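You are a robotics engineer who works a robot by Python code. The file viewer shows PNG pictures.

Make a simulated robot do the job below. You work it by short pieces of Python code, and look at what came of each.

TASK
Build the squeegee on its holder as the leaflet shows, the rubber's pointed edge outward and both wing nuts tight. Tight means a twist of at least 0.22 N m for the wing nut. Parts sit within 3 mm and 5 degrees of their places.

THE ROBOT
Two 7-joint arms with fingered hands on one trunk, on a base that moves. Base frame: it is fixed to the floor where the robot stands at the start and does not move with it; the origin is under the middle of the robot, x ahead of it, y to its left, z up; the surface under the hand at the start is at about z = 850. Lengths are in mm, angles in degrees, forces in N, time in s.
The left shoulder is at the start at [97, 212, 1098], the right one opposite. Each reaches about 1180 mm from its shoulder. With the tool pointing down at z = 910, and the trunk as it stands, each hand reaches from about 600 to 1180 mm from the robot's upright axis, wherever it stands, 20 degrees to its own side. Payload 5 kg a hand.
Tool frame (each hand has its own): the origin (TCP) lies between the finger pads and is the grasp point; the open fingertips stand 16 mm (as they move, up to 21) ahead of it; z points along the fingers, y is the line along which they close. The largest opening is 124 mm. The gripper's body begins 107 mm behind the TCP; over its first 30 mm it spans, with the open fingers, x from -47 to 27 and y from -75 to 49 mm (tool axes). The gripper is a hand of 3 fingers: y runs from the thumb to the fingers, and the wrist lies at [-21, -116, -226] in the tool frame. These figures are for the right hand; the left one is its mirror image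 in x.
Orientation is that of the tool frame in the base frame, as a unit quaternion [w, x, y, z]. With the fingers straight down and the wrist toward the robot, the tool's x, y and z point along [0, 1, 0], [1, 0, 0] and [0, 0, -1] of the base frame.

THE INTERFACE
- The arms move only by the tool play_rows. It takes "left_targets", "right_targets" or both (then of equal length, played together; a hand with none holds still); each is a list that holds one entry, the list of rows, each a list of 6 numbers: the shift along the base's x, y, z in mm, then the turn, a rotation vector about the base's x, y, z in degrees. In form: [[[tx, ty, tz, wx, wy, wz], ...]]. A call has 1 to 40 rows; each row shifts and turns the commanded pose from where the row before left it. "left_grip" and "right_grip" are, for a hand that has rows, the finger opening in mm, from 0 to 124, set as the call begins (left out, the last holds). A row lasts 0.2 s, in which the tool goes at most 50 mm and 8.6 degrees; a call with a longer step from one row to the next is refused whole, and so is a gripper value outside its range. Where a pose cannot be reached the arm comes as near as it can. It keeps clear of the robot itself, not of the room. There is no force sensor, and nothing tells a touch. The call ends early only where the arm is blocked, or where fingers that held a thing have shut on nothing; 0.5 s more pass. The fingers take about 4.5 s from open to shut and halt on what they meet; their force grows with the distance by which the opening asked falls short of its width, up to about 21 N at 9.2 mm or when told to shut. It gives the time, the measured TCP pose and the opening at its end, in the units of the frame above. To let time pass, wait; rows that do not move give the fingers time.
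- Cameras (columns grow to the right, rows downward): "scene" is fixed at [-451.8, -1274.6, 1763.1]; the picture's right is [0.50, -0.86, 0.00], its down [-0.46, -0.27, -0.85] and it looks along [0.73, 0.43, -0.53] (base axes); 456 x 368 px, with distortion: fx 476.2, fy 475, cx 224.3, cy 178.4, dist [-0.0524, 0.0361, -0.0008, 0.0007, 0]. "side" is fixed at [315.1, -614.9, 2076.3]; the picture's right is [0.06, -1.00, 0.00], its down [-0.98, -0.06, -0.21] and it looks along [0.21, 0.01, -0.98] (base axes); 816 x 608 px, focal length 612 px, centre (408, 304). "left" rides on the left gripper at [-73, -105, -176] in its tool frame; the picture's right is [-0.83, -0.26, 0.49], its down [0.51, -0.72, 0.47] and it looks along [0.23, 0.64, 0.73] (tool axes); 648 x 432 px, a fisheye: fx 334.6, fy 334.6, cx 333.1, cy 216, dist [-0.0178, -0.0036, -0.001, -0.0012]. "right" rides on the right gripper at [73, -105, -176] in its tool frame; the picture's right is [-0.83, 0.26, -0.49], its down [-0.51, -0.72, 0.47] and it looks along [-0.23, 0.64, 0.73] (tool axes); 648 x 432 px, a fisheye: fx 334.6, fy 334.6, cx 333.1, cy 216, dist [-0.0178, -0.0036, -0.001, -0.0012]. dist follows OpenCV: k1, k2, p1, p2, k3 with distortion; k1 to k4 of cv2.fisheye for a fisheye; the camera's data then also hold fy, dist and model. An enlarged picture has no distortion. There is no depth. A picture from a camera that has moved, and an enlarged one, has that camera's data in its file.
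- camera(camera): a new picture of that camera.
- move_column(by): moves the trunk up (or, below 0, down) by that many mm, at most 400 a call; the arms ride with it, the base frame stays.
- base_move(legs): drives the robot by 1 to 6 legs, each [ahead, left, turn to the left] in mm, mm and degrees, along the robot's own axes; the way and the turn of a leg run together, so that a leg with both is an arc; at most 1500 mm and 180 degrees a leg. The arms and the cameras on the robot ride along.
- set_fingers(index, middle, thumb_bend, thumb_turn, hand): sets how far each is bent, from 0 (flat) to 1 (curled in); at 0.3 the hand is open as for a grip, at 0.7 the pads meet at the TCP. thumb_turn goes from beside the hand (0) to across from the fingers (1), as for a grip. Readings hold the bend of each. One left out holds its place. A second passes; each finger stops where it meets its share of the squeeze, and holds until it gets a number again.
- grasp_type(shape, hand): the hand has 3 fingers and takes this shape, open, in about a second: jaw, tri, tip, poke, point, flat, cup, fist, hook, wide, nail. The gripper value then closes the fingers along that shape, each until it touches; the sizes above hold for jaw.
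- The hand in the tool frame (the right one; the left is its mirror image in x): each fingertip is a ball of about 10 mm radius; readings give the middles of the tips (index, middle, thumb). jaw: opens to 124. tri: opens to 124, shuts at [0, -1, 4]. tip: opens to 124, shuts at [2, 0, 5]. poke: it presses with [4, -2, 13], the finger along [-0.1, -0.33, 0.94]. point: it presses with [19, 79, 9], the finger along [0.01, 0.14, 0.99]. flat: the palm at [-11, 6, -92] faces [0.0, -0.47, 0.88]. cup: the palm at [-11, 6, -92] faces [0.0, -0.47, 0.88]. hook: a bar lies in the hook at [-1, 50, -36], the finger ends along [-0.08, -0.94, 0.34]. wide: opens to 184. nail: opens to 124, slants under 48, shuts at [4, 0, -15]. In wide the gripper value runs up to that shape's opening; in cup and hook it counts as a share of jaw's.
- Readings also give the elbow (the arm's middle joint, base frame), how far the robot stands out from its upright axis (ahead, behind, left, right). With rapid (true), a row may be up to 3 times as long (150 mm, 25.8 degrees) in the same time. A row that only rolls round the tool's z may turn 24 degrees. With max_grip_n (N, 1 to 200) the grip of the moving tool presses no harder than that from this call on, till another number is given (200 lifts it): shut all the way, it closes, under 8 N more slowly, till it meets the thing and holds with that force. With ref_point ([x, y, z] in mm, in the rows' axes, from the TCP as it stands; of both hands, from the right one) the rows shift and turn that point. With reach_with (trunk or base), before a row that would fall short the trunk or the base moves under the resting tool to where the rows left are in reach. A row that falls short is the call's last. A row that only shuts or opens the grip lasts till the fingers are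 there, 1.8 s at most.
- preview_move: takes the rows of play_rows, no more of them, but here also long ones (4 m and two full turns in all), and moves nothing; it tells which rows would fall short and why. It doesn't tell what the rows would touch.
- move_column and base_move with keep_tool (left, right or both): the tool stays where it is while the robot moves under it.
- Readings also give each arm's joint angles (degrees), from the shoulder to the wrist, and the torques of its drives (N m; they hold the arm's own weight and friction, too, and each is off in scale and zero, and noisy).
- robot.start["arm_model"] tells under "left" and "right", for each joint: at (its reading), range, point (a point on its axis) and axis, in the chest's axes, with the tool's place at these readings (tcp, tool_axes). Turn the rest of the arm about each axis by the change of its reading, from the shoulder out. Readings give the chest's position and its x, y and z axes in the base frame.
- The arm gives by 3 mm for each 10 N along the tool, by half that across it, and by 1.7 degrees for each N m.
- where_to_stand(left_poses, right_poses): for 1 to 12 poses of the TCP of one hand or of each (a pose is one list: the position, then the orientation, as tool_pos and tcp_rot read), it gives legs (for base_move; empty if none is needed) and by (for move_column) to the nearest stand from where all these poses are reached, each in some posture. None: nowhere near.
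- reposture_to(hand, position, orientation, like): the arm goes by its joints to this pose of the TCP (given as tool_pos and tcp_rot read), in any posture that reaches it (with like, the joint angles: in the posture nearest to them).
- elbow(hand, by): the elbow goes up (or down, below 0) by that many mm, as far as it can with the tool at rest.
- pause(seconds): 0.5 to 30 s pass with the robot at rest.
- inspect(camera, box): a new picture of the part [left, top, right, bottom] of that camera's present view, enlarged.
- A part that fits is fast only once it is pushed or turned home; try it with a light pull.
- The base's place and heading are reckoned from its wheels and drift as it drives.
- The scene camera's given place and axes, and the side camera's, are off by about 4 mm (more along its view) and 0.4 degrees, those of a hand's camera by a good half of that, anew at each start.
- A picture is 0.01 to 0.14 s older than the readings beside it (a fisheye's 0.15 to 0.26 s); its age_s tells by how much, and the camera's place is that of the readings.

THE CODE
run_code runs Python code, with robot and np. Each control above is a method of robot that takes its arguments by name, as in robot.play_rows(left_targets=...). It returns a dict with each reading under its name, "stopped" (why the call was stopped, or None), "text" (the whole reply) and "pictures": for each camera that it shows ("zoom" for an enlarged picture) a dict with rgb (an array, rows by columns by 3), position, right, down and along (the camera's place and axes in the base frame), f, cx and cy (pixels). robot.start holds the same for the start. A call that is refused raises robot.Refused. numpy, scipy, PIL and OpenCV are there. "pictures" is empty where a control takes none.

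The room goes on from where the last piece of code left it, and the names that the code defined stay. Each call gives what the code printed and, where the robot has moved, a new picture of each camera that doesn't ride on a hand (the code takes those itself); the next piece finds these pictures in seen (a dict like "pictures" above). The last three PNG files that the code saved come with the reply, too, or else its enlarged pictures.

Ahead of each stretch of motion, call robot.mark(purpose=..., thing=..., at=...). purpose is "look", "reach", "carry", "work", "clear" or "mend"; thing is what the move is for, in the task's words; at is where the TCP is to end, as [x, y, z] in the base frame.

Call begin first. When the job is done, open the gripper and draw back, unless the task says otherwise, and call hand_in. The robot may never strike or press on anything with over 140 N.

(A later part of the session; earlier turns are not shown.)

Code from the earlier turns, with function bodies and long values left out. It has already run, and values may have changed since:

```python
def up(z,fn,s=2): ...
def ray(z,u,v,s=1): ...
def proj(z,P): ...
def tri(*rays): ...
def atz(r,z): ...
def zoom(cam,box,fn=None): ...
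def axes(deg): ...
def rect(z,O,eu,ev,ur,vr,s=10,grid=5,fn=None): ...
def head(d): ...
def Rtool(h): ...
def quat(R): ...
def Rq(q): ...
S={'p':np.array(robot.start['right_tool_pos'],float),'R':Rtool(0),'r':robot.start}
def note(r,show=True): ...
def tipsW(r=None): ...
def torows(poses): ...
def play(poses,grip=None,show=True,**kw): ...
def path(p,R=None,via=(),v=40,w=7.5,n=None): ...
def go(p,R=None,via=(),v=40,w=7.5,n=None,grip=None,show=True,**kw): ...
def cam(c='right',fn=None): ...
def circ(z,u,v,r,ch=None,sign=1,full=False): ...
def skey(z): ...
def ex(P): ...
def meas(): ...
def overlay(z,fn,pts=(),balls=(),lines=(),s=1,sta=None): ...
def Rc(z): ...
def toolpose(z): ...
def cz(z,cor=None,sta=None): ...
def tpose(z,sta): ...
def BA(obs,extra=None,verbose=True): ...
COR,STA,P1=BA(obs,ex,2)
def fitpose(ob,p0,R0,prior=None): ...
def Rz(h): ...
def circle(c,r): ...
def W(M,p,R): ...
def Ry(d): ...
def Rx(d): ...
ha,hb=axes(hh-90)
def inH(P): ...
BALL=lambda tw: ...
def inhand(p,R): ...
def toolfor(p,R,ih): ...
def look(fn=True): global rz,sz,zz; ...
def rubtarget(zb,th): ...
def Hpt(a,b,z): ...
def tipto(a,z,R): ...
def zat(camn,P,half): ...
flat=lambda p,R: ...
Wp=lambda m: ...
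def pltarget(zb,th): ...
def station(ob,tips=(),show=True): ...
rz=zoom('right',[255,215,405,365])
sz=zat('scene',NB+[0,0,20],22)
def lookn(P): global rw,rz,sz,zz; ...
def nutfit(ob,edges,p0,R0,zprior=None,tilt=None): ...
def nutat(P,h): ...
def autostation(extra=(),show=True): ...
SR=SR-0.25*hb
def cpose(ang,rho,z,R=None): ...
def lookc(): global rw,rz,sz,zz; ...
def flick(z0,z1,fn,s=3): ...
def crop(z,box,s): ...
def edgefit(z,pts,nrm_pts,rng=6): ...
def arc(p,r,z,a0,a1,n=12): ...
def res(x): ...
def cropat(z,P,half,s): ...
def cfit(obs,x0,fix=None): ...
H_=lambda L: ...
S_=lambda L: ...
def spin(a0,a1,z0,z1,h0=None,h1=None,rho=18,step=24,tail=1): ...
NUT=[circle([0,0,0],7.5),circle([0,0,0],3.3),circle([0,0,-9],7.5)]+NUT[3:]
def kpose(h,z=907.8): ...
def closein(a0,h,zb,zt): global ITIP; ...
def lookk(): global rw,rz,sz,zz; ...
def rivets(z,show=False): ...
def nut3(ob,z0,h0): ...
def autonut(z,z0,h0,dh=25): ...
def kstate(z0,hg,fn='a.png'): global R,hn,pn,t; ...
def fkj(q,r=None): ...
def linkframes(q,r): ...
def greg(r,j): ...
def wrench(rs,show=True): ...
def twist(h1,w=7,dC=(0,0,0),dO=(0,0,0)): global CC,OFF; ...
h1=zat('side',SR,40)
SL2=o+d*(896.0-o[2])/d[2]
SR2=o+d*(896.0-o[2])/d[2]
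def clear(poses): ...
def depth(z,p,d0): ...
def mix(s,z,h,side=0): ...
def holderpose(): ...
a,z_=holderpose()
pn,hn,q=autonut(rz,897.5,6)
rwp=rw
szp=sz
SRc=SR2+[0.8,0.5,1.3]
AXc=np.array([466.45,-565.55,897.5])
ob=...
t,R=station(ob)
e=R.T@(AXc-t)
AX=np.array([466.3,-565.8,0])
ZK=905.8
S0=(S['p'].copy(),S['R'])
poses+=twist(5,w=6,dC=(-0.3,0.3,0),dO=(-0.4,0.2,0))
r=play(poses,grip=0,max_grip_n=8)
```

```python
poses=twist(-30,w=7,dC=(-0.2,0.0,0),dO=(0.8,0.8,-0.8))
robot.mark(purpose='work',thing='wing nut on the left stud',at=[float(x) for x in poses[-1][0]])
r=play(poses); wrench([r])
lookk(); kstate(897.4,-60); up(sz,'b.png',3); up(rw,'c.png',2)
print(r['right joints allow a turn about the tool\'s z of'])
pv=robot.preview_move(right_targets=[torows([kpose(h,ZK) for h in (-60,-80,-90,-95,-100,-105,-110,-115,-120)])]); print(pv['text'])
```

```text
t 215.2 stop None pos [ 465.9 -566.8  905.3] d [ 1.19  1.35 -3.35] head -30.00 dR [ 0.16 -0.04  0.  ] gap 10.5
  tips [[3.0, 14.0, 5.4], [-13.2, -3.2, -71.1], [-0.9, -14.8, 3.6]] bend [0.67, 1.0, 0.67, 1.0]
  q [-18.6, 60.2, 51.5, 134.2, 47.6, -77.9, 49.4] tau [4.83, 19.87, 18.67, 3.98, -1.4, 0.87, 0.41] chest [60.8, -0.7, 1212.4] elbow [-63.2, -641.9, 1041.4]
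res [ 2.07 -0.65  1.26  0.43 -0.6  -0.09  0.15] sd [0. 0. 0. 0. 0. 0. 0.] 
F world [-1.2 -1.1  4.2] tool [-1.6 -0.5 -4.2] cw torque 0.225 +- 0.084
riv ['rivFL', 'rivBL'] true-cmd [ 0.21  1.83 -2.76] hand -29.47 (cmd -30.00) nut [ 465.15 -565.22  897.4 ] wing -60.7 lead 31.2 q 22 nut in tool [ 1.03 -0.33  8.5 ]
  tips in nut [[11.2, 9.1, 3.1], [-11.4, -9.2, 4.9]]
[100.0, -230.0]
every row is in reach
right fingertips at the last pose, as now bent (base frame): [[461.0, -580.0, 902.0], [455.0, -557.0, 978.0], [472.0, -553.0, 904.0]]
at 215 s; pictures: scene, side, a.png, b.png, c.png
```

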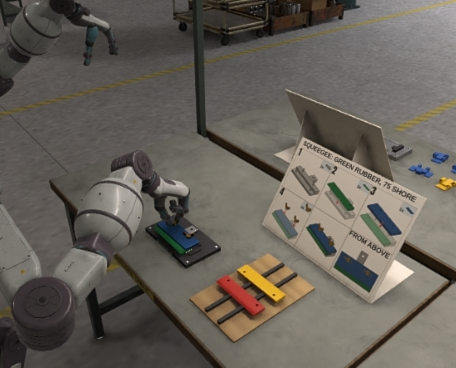

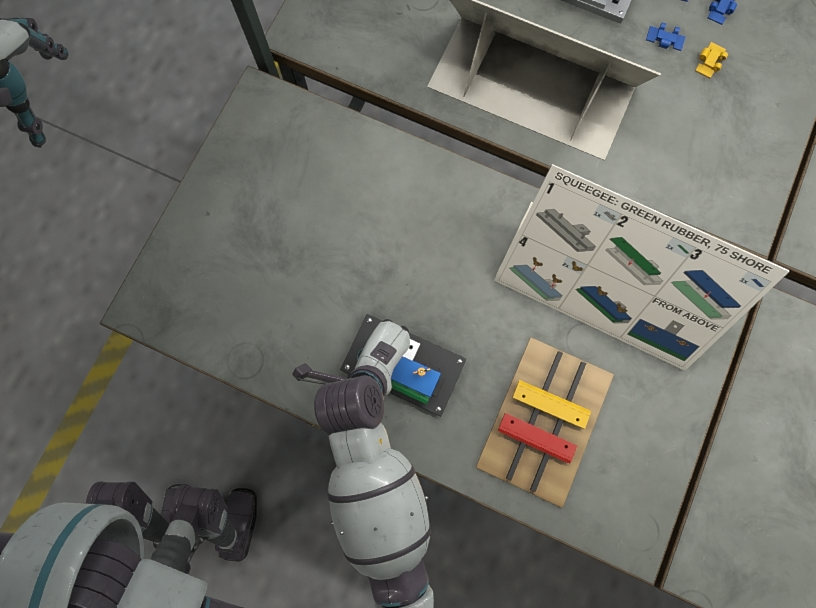

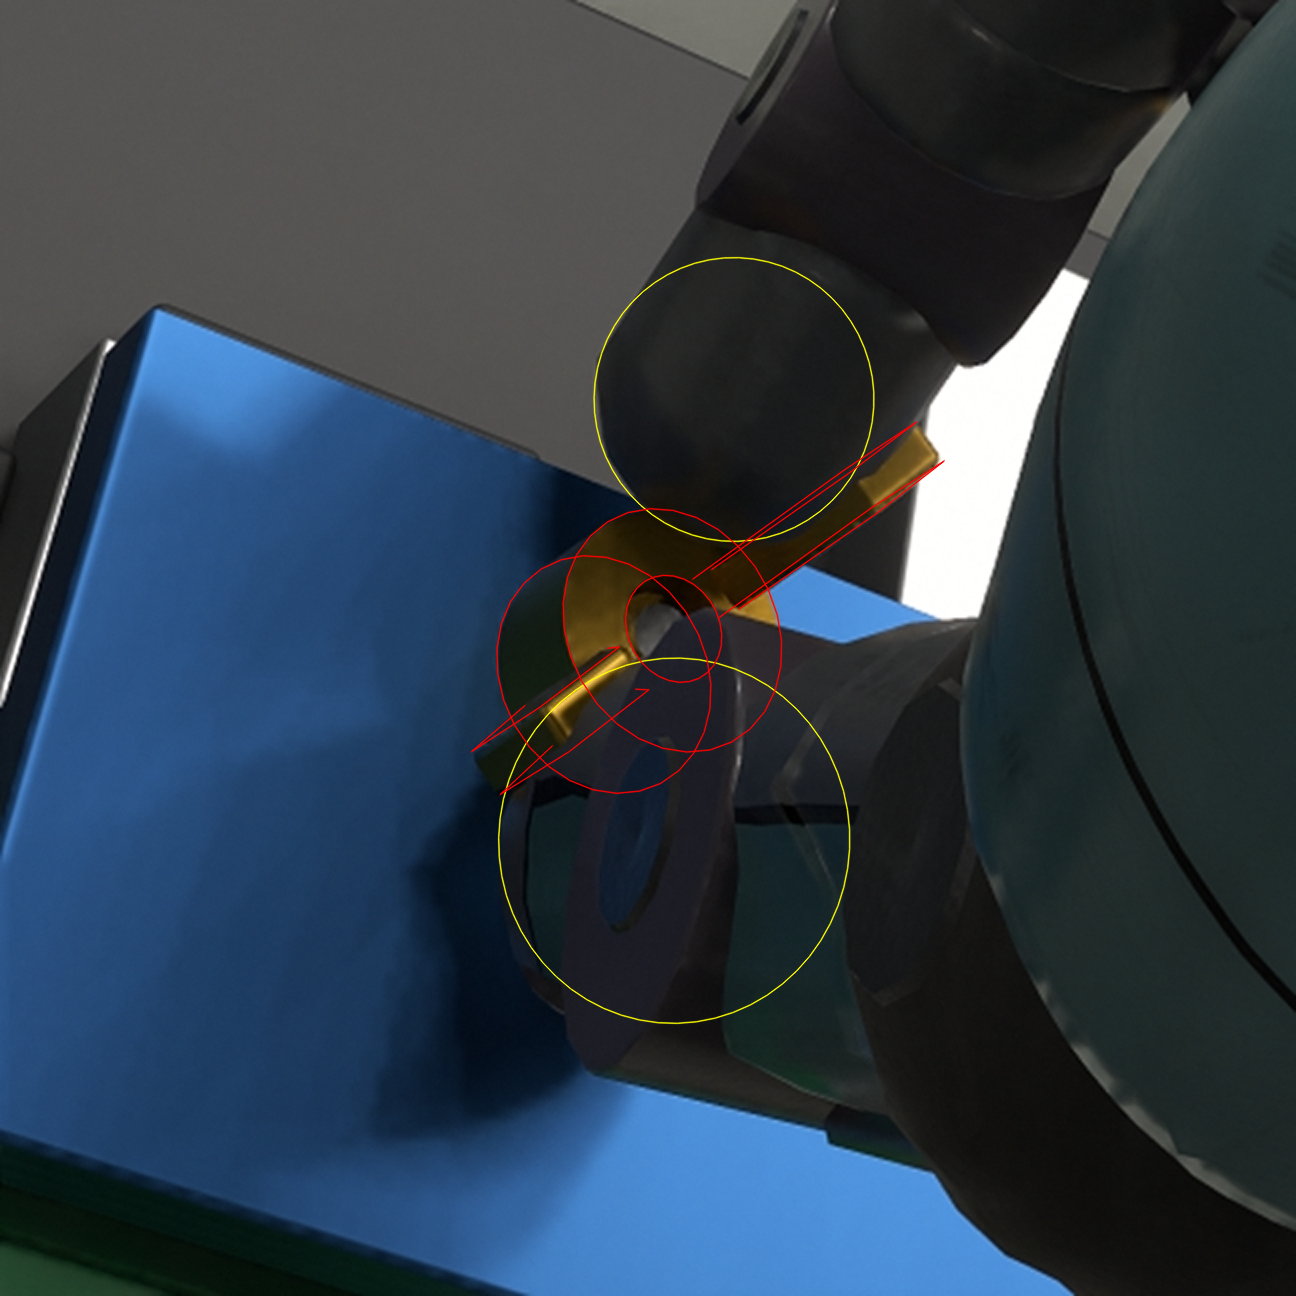

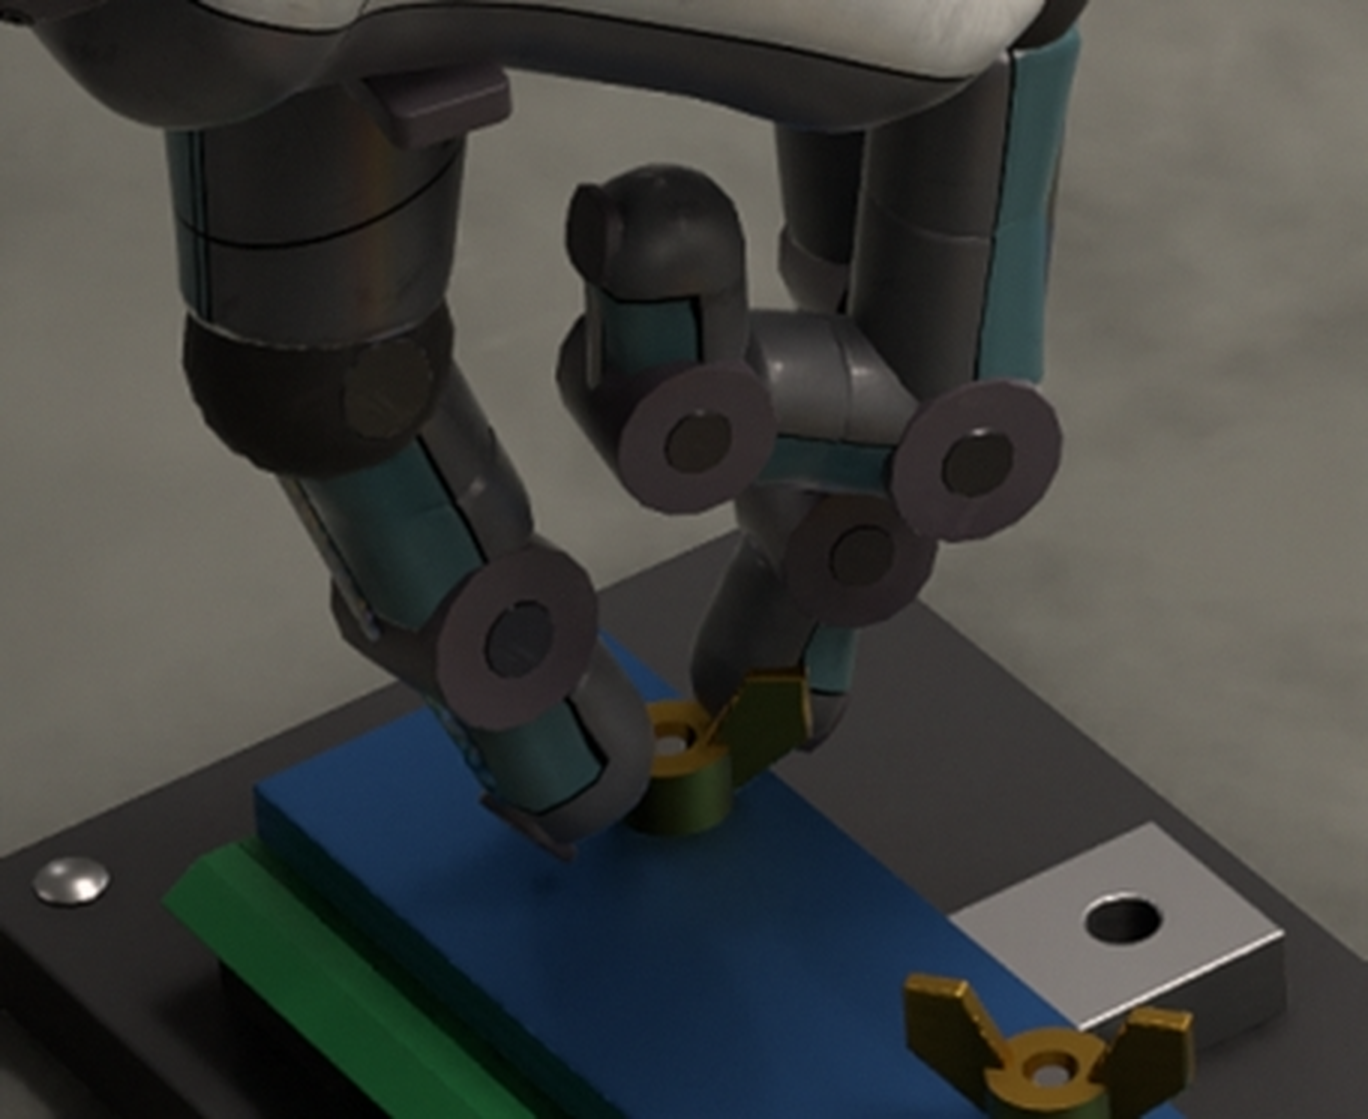

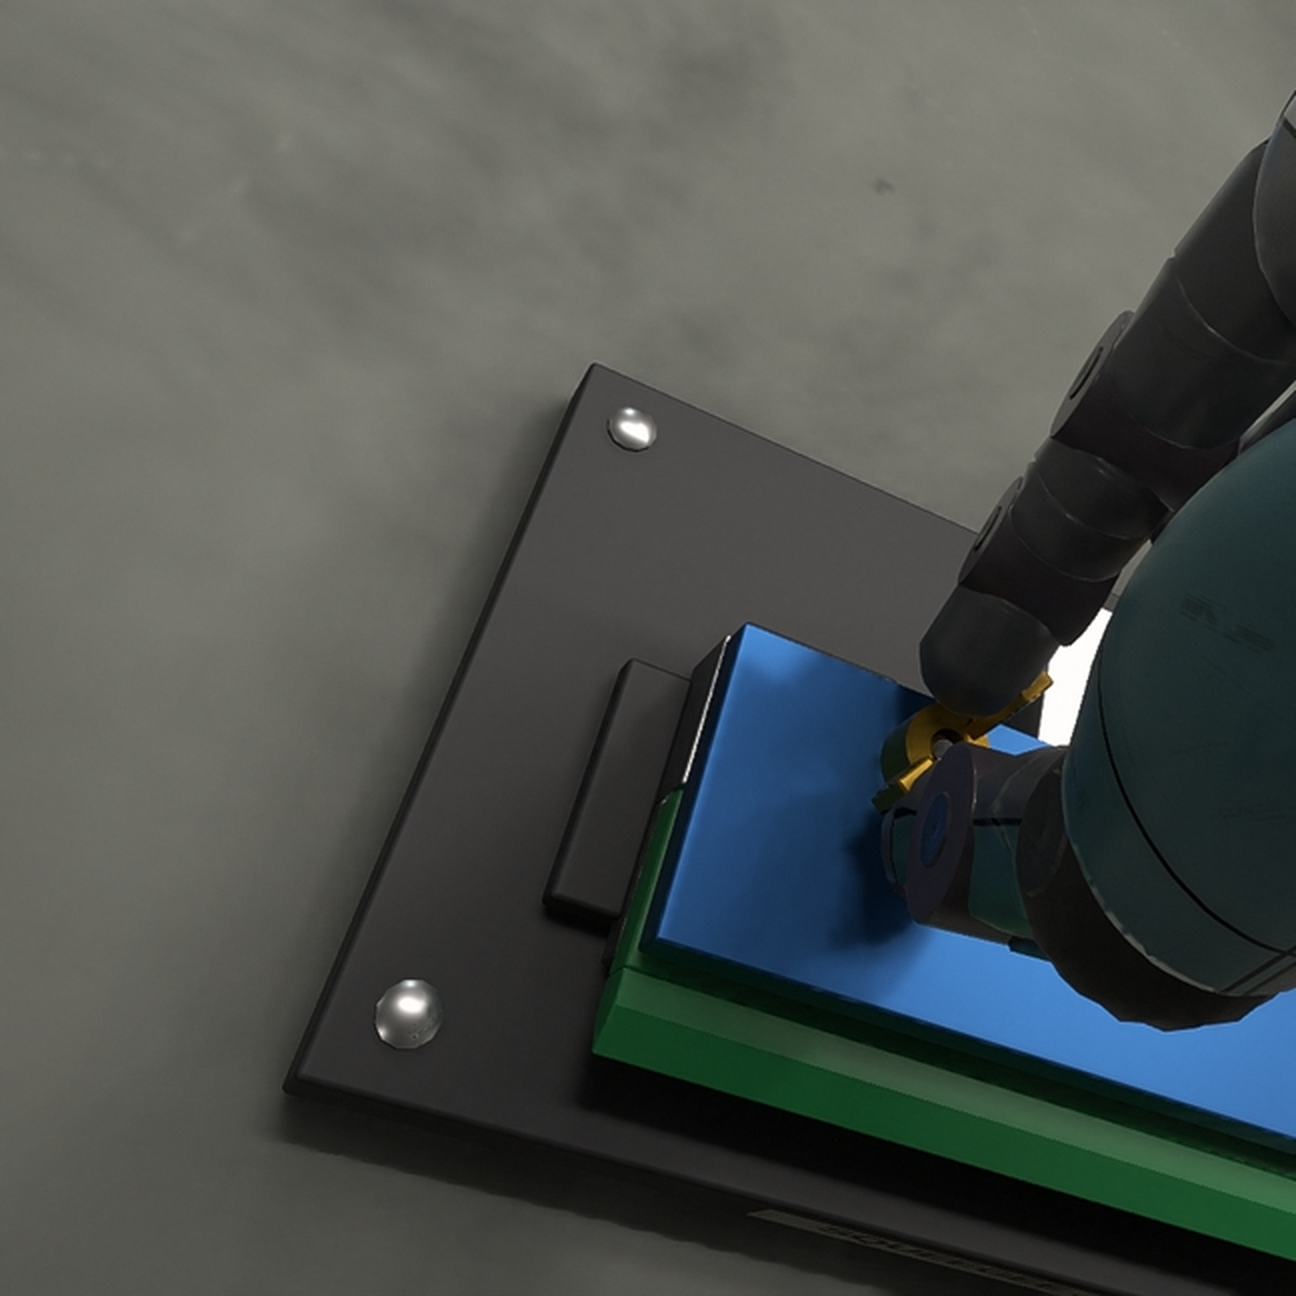

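```python
poses=twist(-66,w=6,dC=(-1.1,0.2,0),dO=(1.0,-0.1,0.4))
robot.mark(purpose='work',thing='wing nut on the left stud',at=[float(x) for x in poses[-1][0]])
r=play(poses)
rs=[S['r']]+[robot.pause(seconds=0.5) for i in range(2)]; wrench(rs); print([x['right_joint torques'][6] for x in rs])
lookk(); kstate(897.33,-87); up(sz,'b.png',3); up(rw,'c.png',2)
```

```text
t 217.0 stop None pos [ 466.2 -566.   906.7] d [ 1.9   1.14 -1.55] head -65.76 dR [-0.06 -0.25  0.24] gap 7.1
  tips [[4.3, 13.1, 4.9], [-13.2, -3.2, -71.1], [-7.9, -15.1, 3.3]] bend [0.67, 1.0, 0.68, 1.0]
  q [-12.6, 70.6, 40.4, 135.5, 39.9, -100.2, 91.6] tau [5.28, 21.02, 15.55, 2.5, -0.86, -1.47, 0.25] chest [60.9, -0.6, 1212.5] elbow [5.6, -669.2, 1082.6]
res [-1.62 -0.26 -1.24 -0.51  0.25 -1.44  0.01] sd [0.54 0.81 0.53 0.18 0.05 0.1  0.03] 
F world [-5.  -1.   0.3] tool [-5.  -1.1 -0.3] cw torque 0.319 +- 0.050
[0.25, 0.31, 0.25]
riv ['rivBL'] true-cmd [ 2.32  1.59 -2.45] hand -66.00 (cmd -66.00) nut [ 465.29 -565.85  897.33] wing -79.3 lead 13.3 q 23 nut in tool [-1.34 -0.26  8.47]
  tips in nut [[11.7, 8.6, 3.6], [-12.9, -9.8, 5.2]]
at 218 s; pictures: scene, side, a.png, b.png, c.png
```

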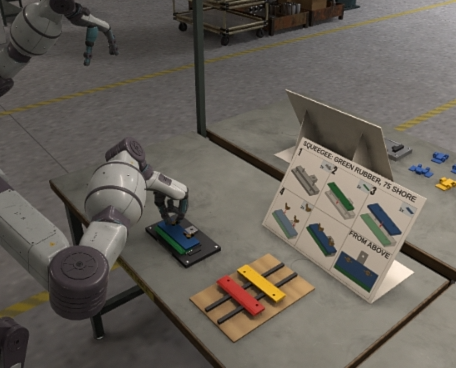

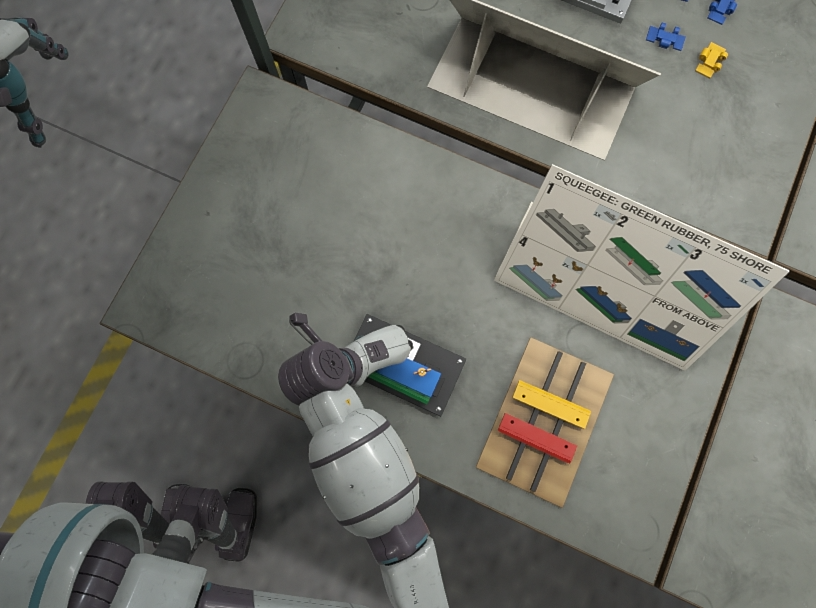

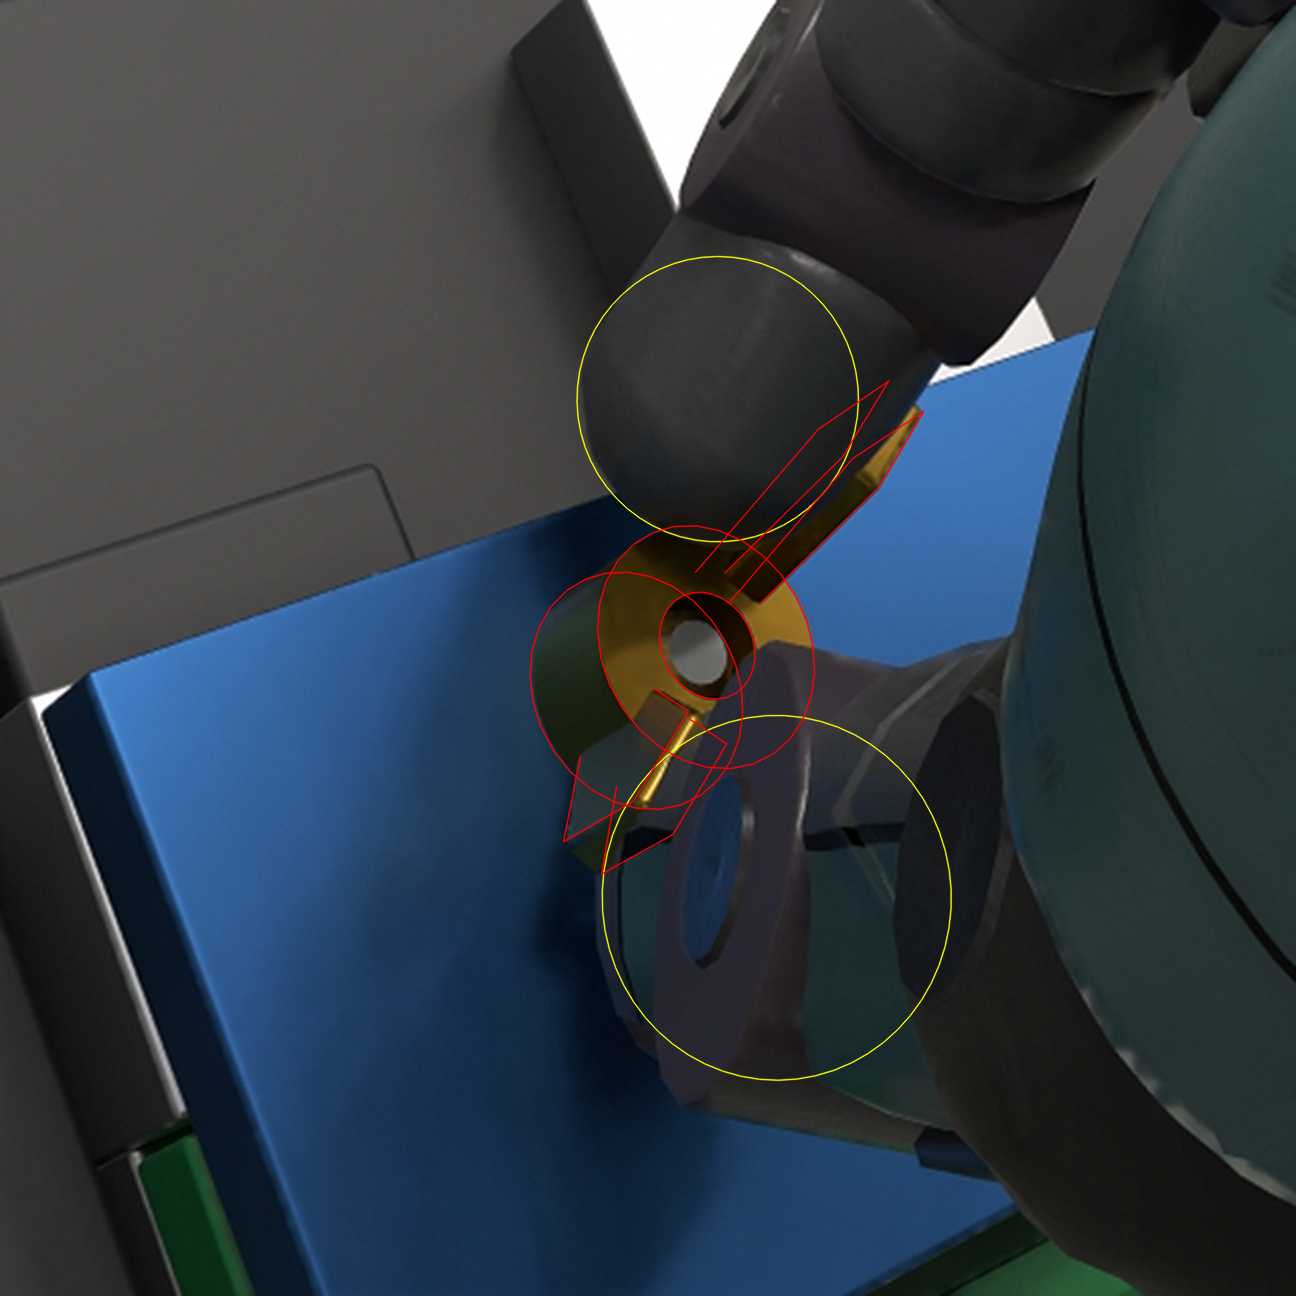

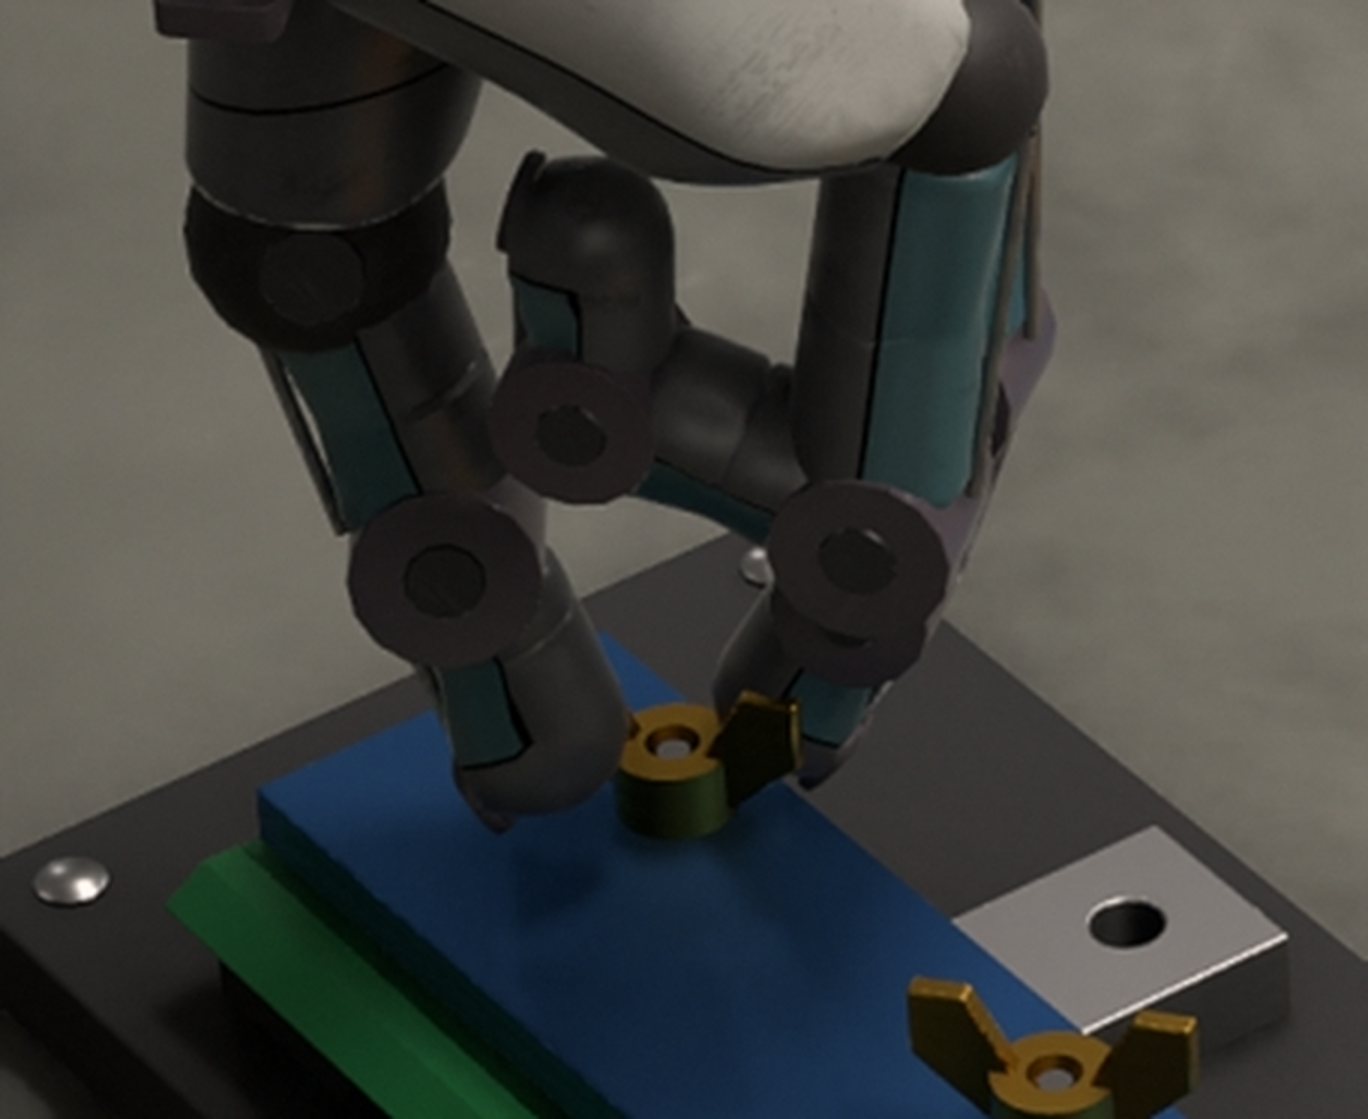

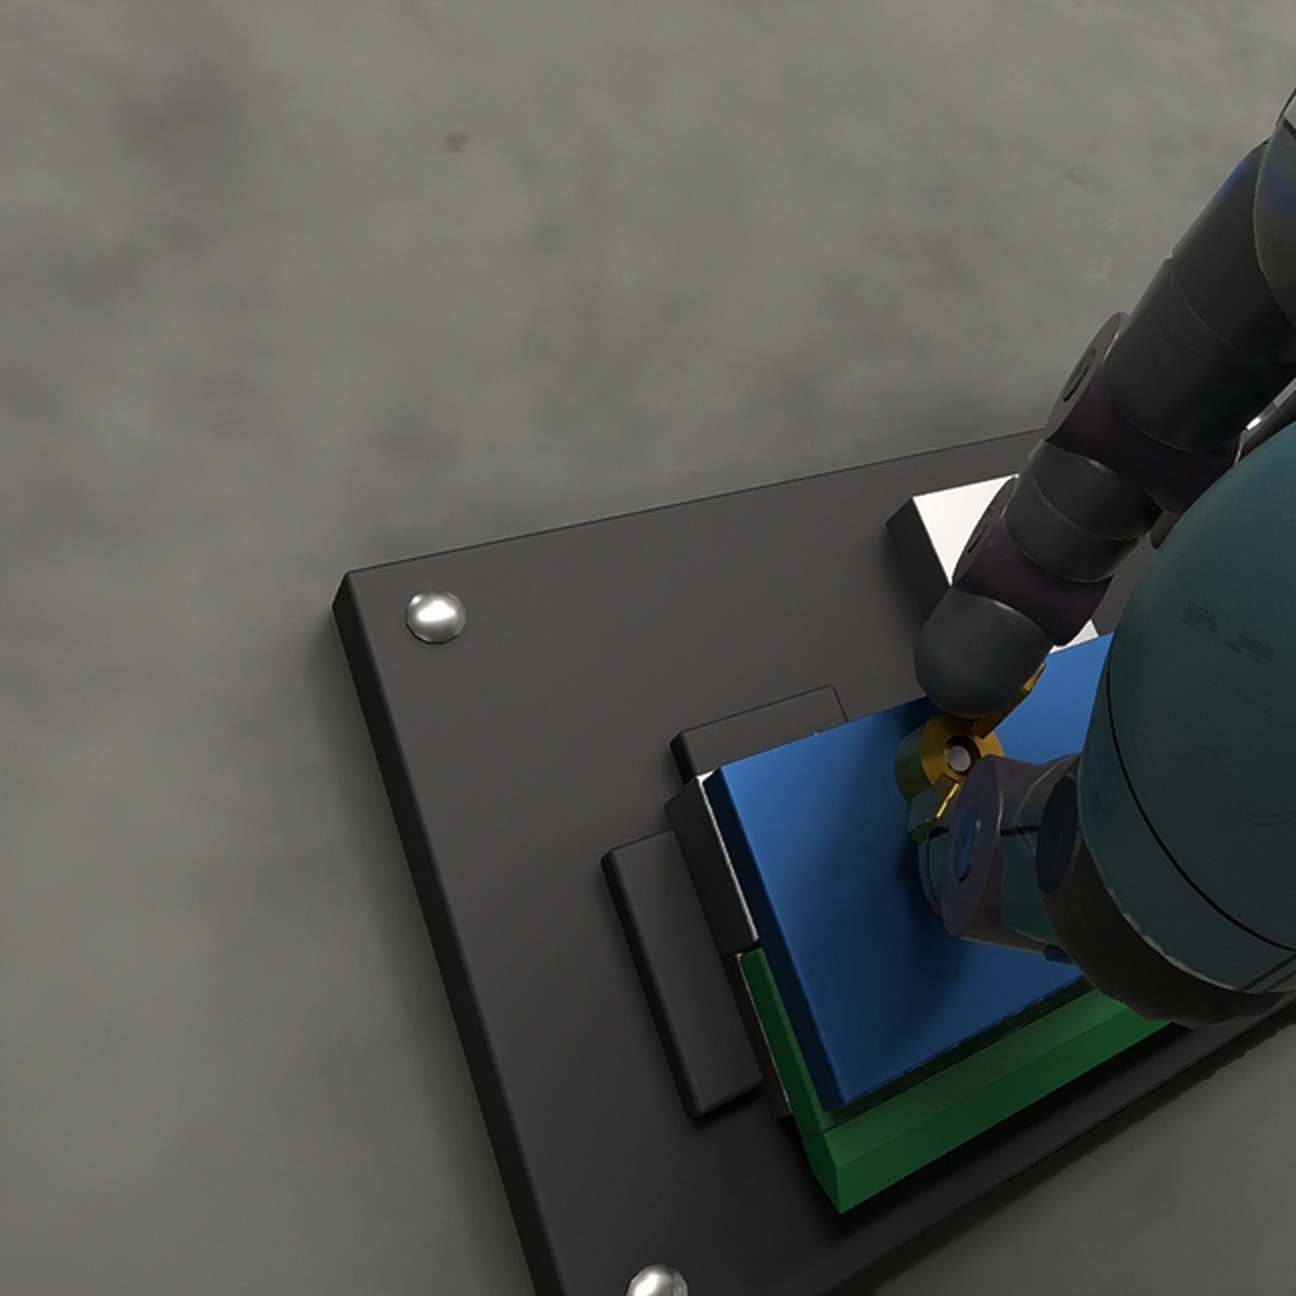

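```python
poses=twist(-83,w=6,dC=(-2.6,0.0,0))
robot.mark(purpose='work',thing='wing nut on the left stud',at=[float(x) for x in poses[-1][0]])
r=play(poses)
rs=[S['r']]+[robot.pause(seconds=0.5) for i in range(2)]; wrench(rs); print([x['right_joint torques'][6] for x in rs])
lookk(); kstate(897.3,-88); up(sz,'b.png',3); up(rw,'c.png',2)
```

```text
t 218.9 stop None pos [ 468.3 -566.   906.6] d [ 1.36  0.93 -1.65] head -82.55 dR [-0.21 -0.24  0.45] gap 6.8
  tips [[4.3, 13.1, 4.9], [-13.2, -3.2, -71.1], [-11.0, -14.8, 3.1]] bend [0.67, 1.0, 0.69, 1.0]
  q [-7.9, 77.7, 32.8, 133.1, 44.9, -108.6, 111.8] tau [9.27, 23.56, 16.57, 2.19, -1.1, -1.02, 0.5] chest [61.7, 1.0, 1211.0] elbow [53.3, -682.2, 1120.1]
res [-1.4  -0.22 -0.92 -0.65 -0.03 -0.39  0.25] sd [0.74 0.47 0.29 0.51 0.08 0.19 0.05] 
F world [-0.4 -1.2 -1.6] tool [-0.5  1.1  1.7] cw torque 0.342 +- 0.052
[0.5, 0.45, 0.57]
riv ['rivBL', 'rivBR'] true-cmd [ 1.86  1.66 -1.03] hand -82.40 (cmd -83.00) nut [ 465.43 -566.06  897.3 ] wing -98.1 lead 15.7 q 24 nut in tool [-3.47  0.32  9.91]
  tips in nut [[10.2, 10.9, 5.1], [-12.5, -11.4, 6.8]]
at 220 s; pictures: scene, side, a.png, b.png, c.png
```

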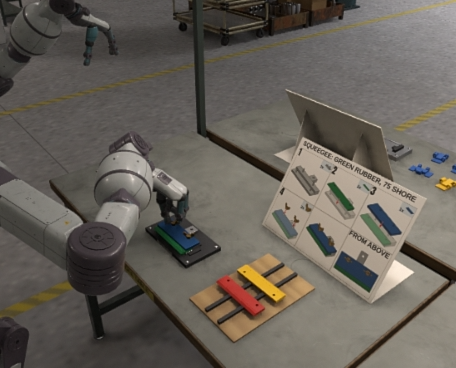

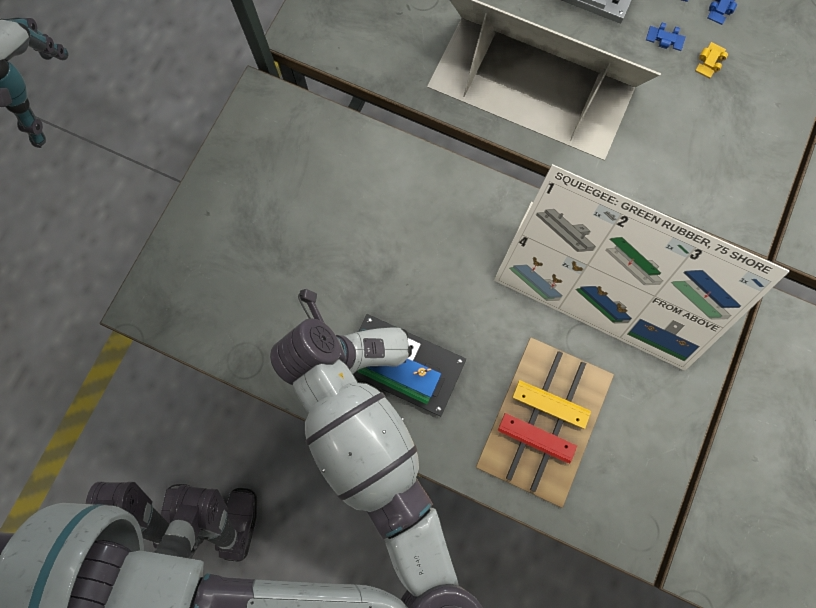

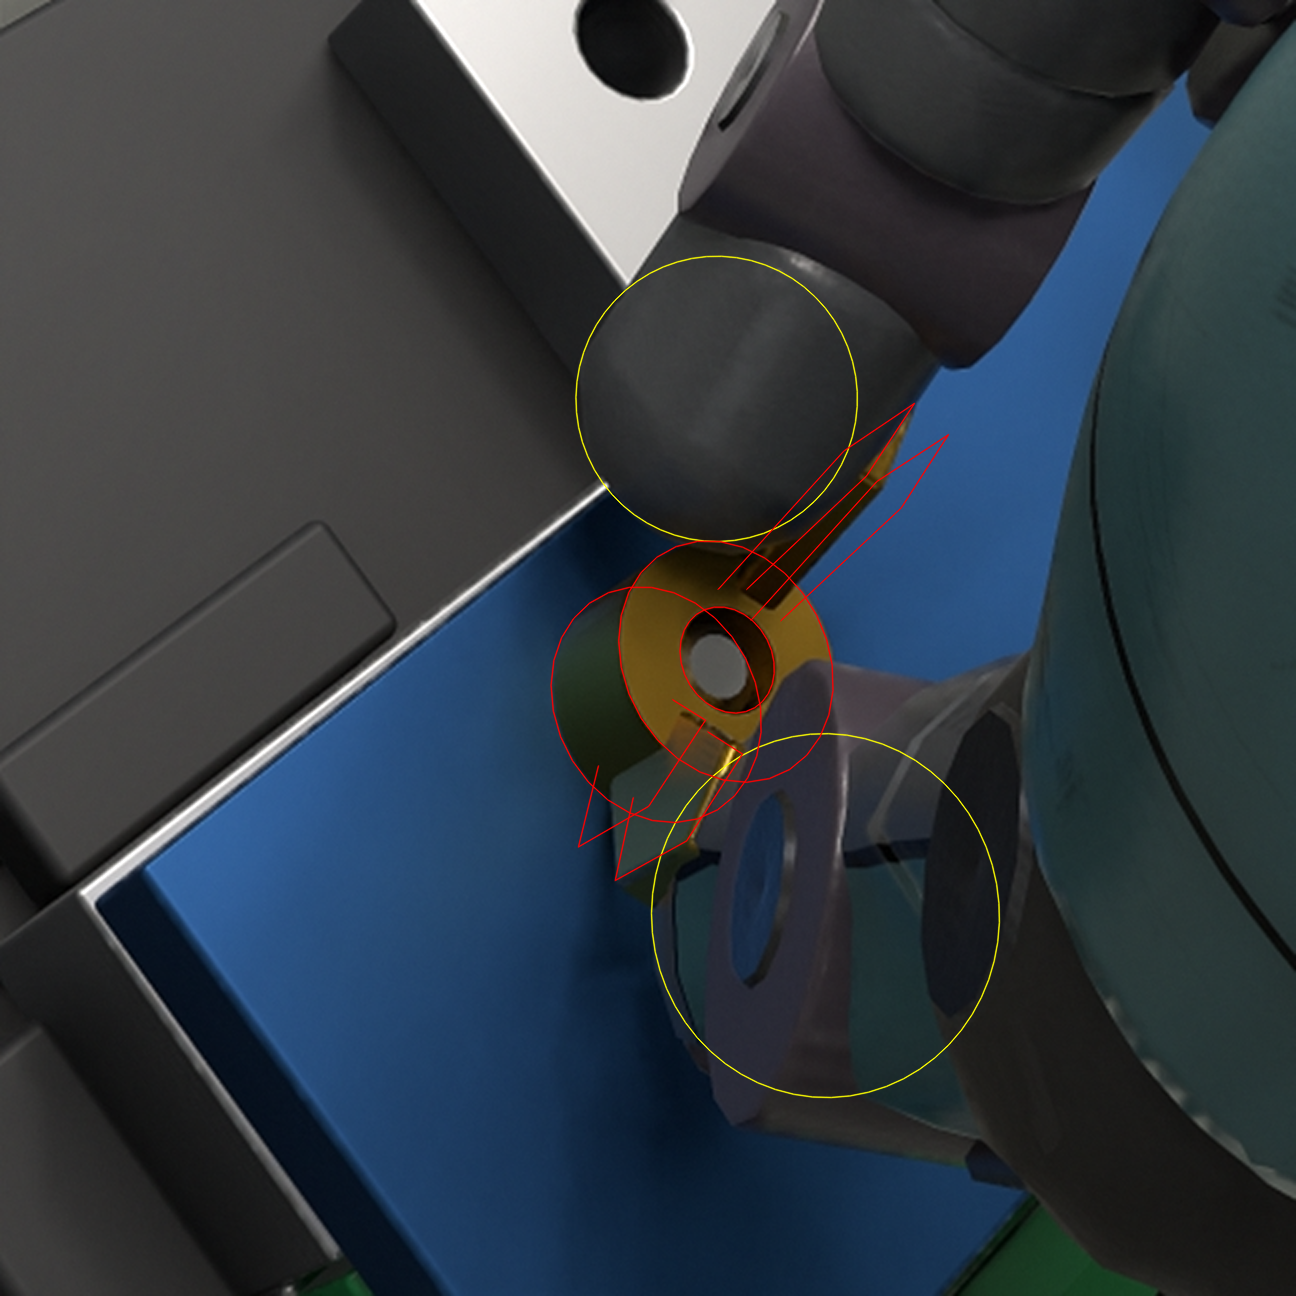

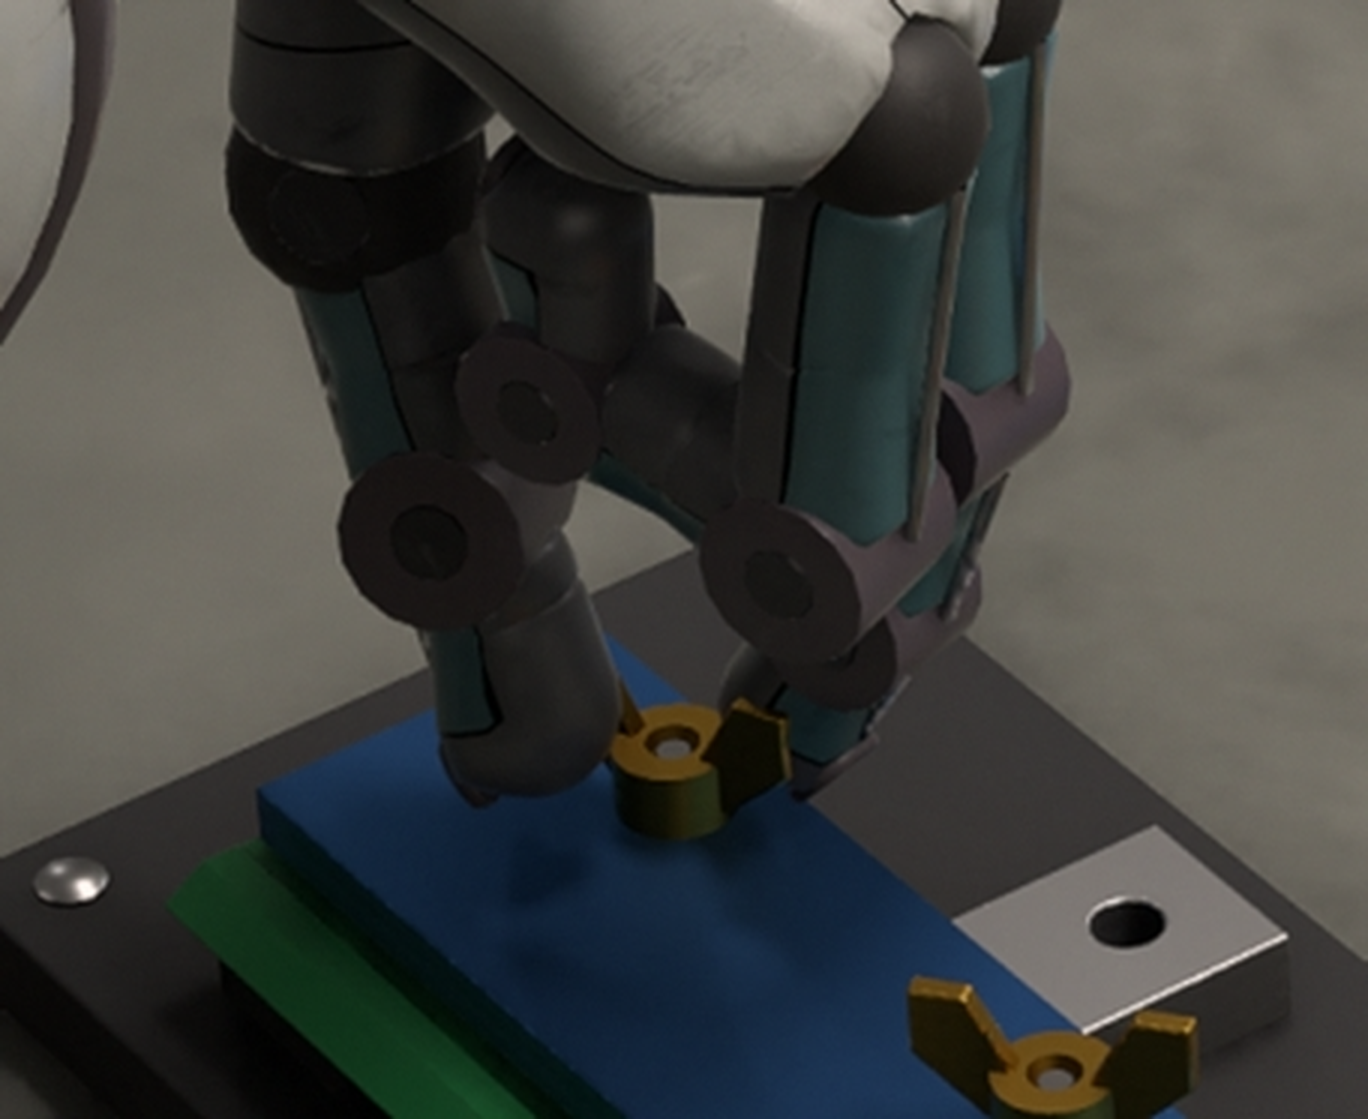

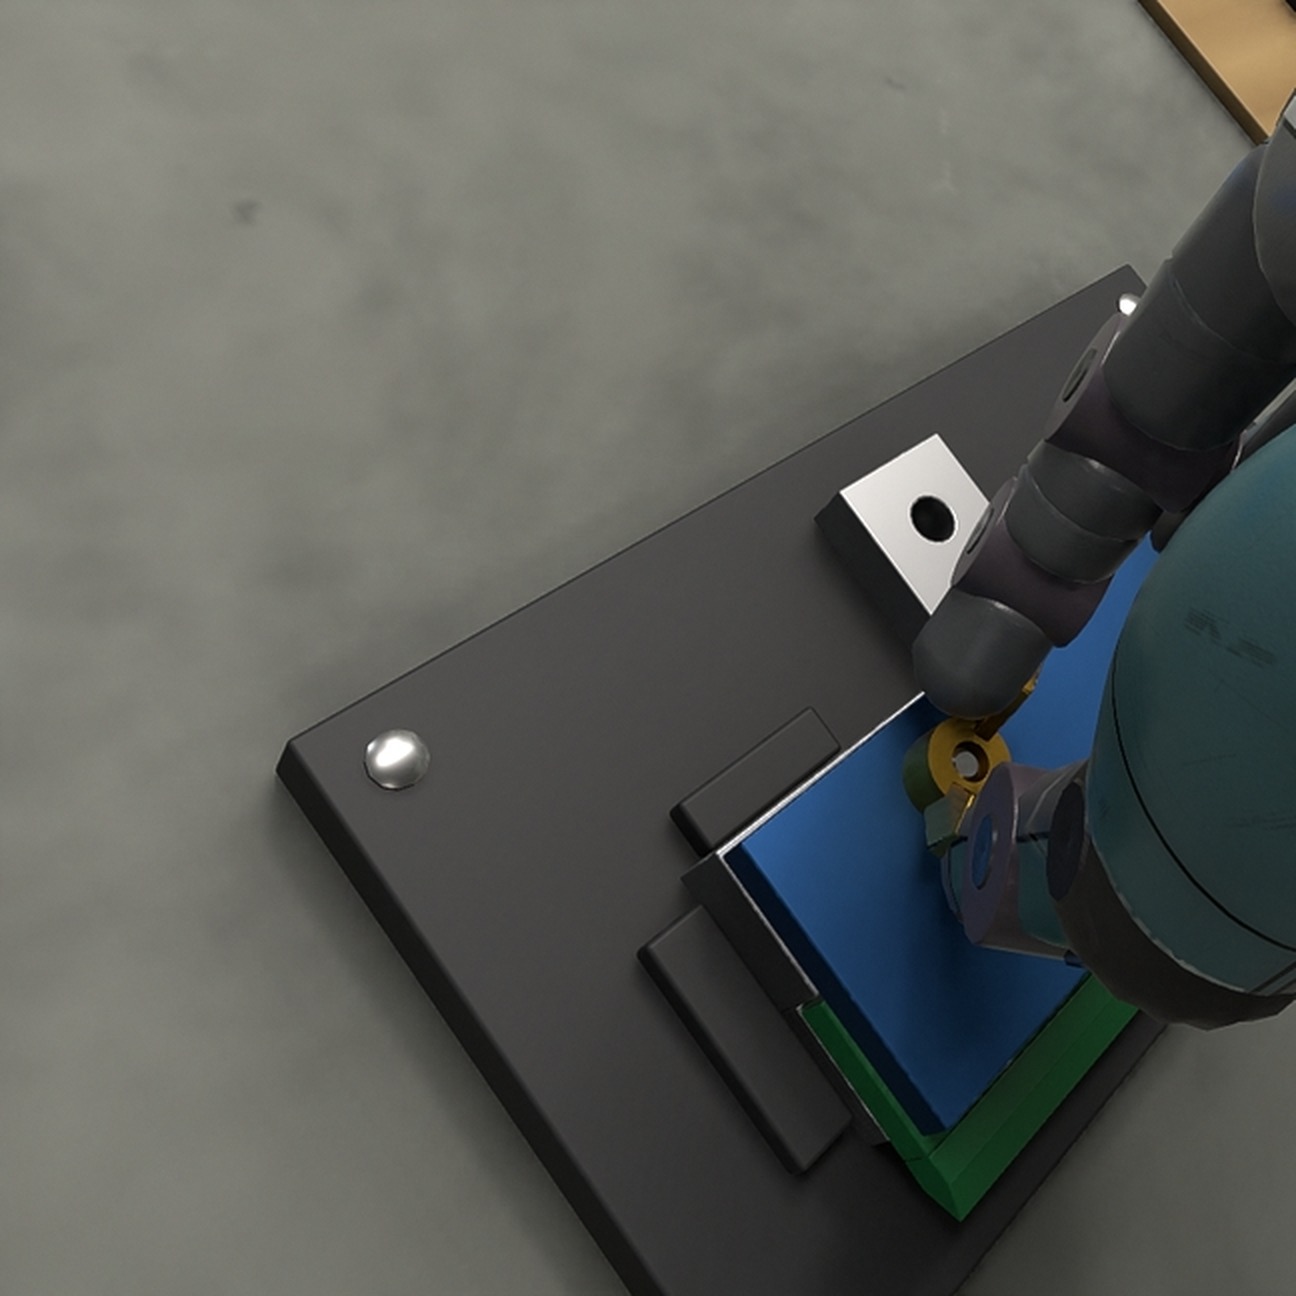

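```python
h3=zat('side',SR,40)
def nutside(z,P,h0):
    global AX
    A0=AX; AX=P; o=autonut(z,897.3,h0,10); AX=A0; return o
def tabdir(z):
    P=np.array([P1['tabR']-ha*s for s in np.linspace(2,26,14)]); e=edgefit(z,P,None,6); c=cz(z); Q=[]
    for u,v,_,_ in e:
        o,d=ray(c,u,v,1); Q.append(o+d*(876.7-o[2])/d[2])
    Q=np.array(Q)[:,:2]; v=np.linalg.svd(Q-Q.mean(0))[2][0]; return np.degrees(np.arctan(v[1]/v[0]))
for z in (h1,h3): print(nutside(z,SR2,-77),tabdir(z))
flick(h1,h3,'a.png',2)
```

```text
(array([ 436.98, -640.75,  897.3 ]), np.float64(-75.94752112526366), np.float64(55.48523688688891)) -21.601274531960502
(array([ 436.9 , -640.85,  897.3 ]), np.float64(-73.21211846931072), np.float64(55.75233365558687)) -21.61889660039088
at 220 s; pictures: a.png
```

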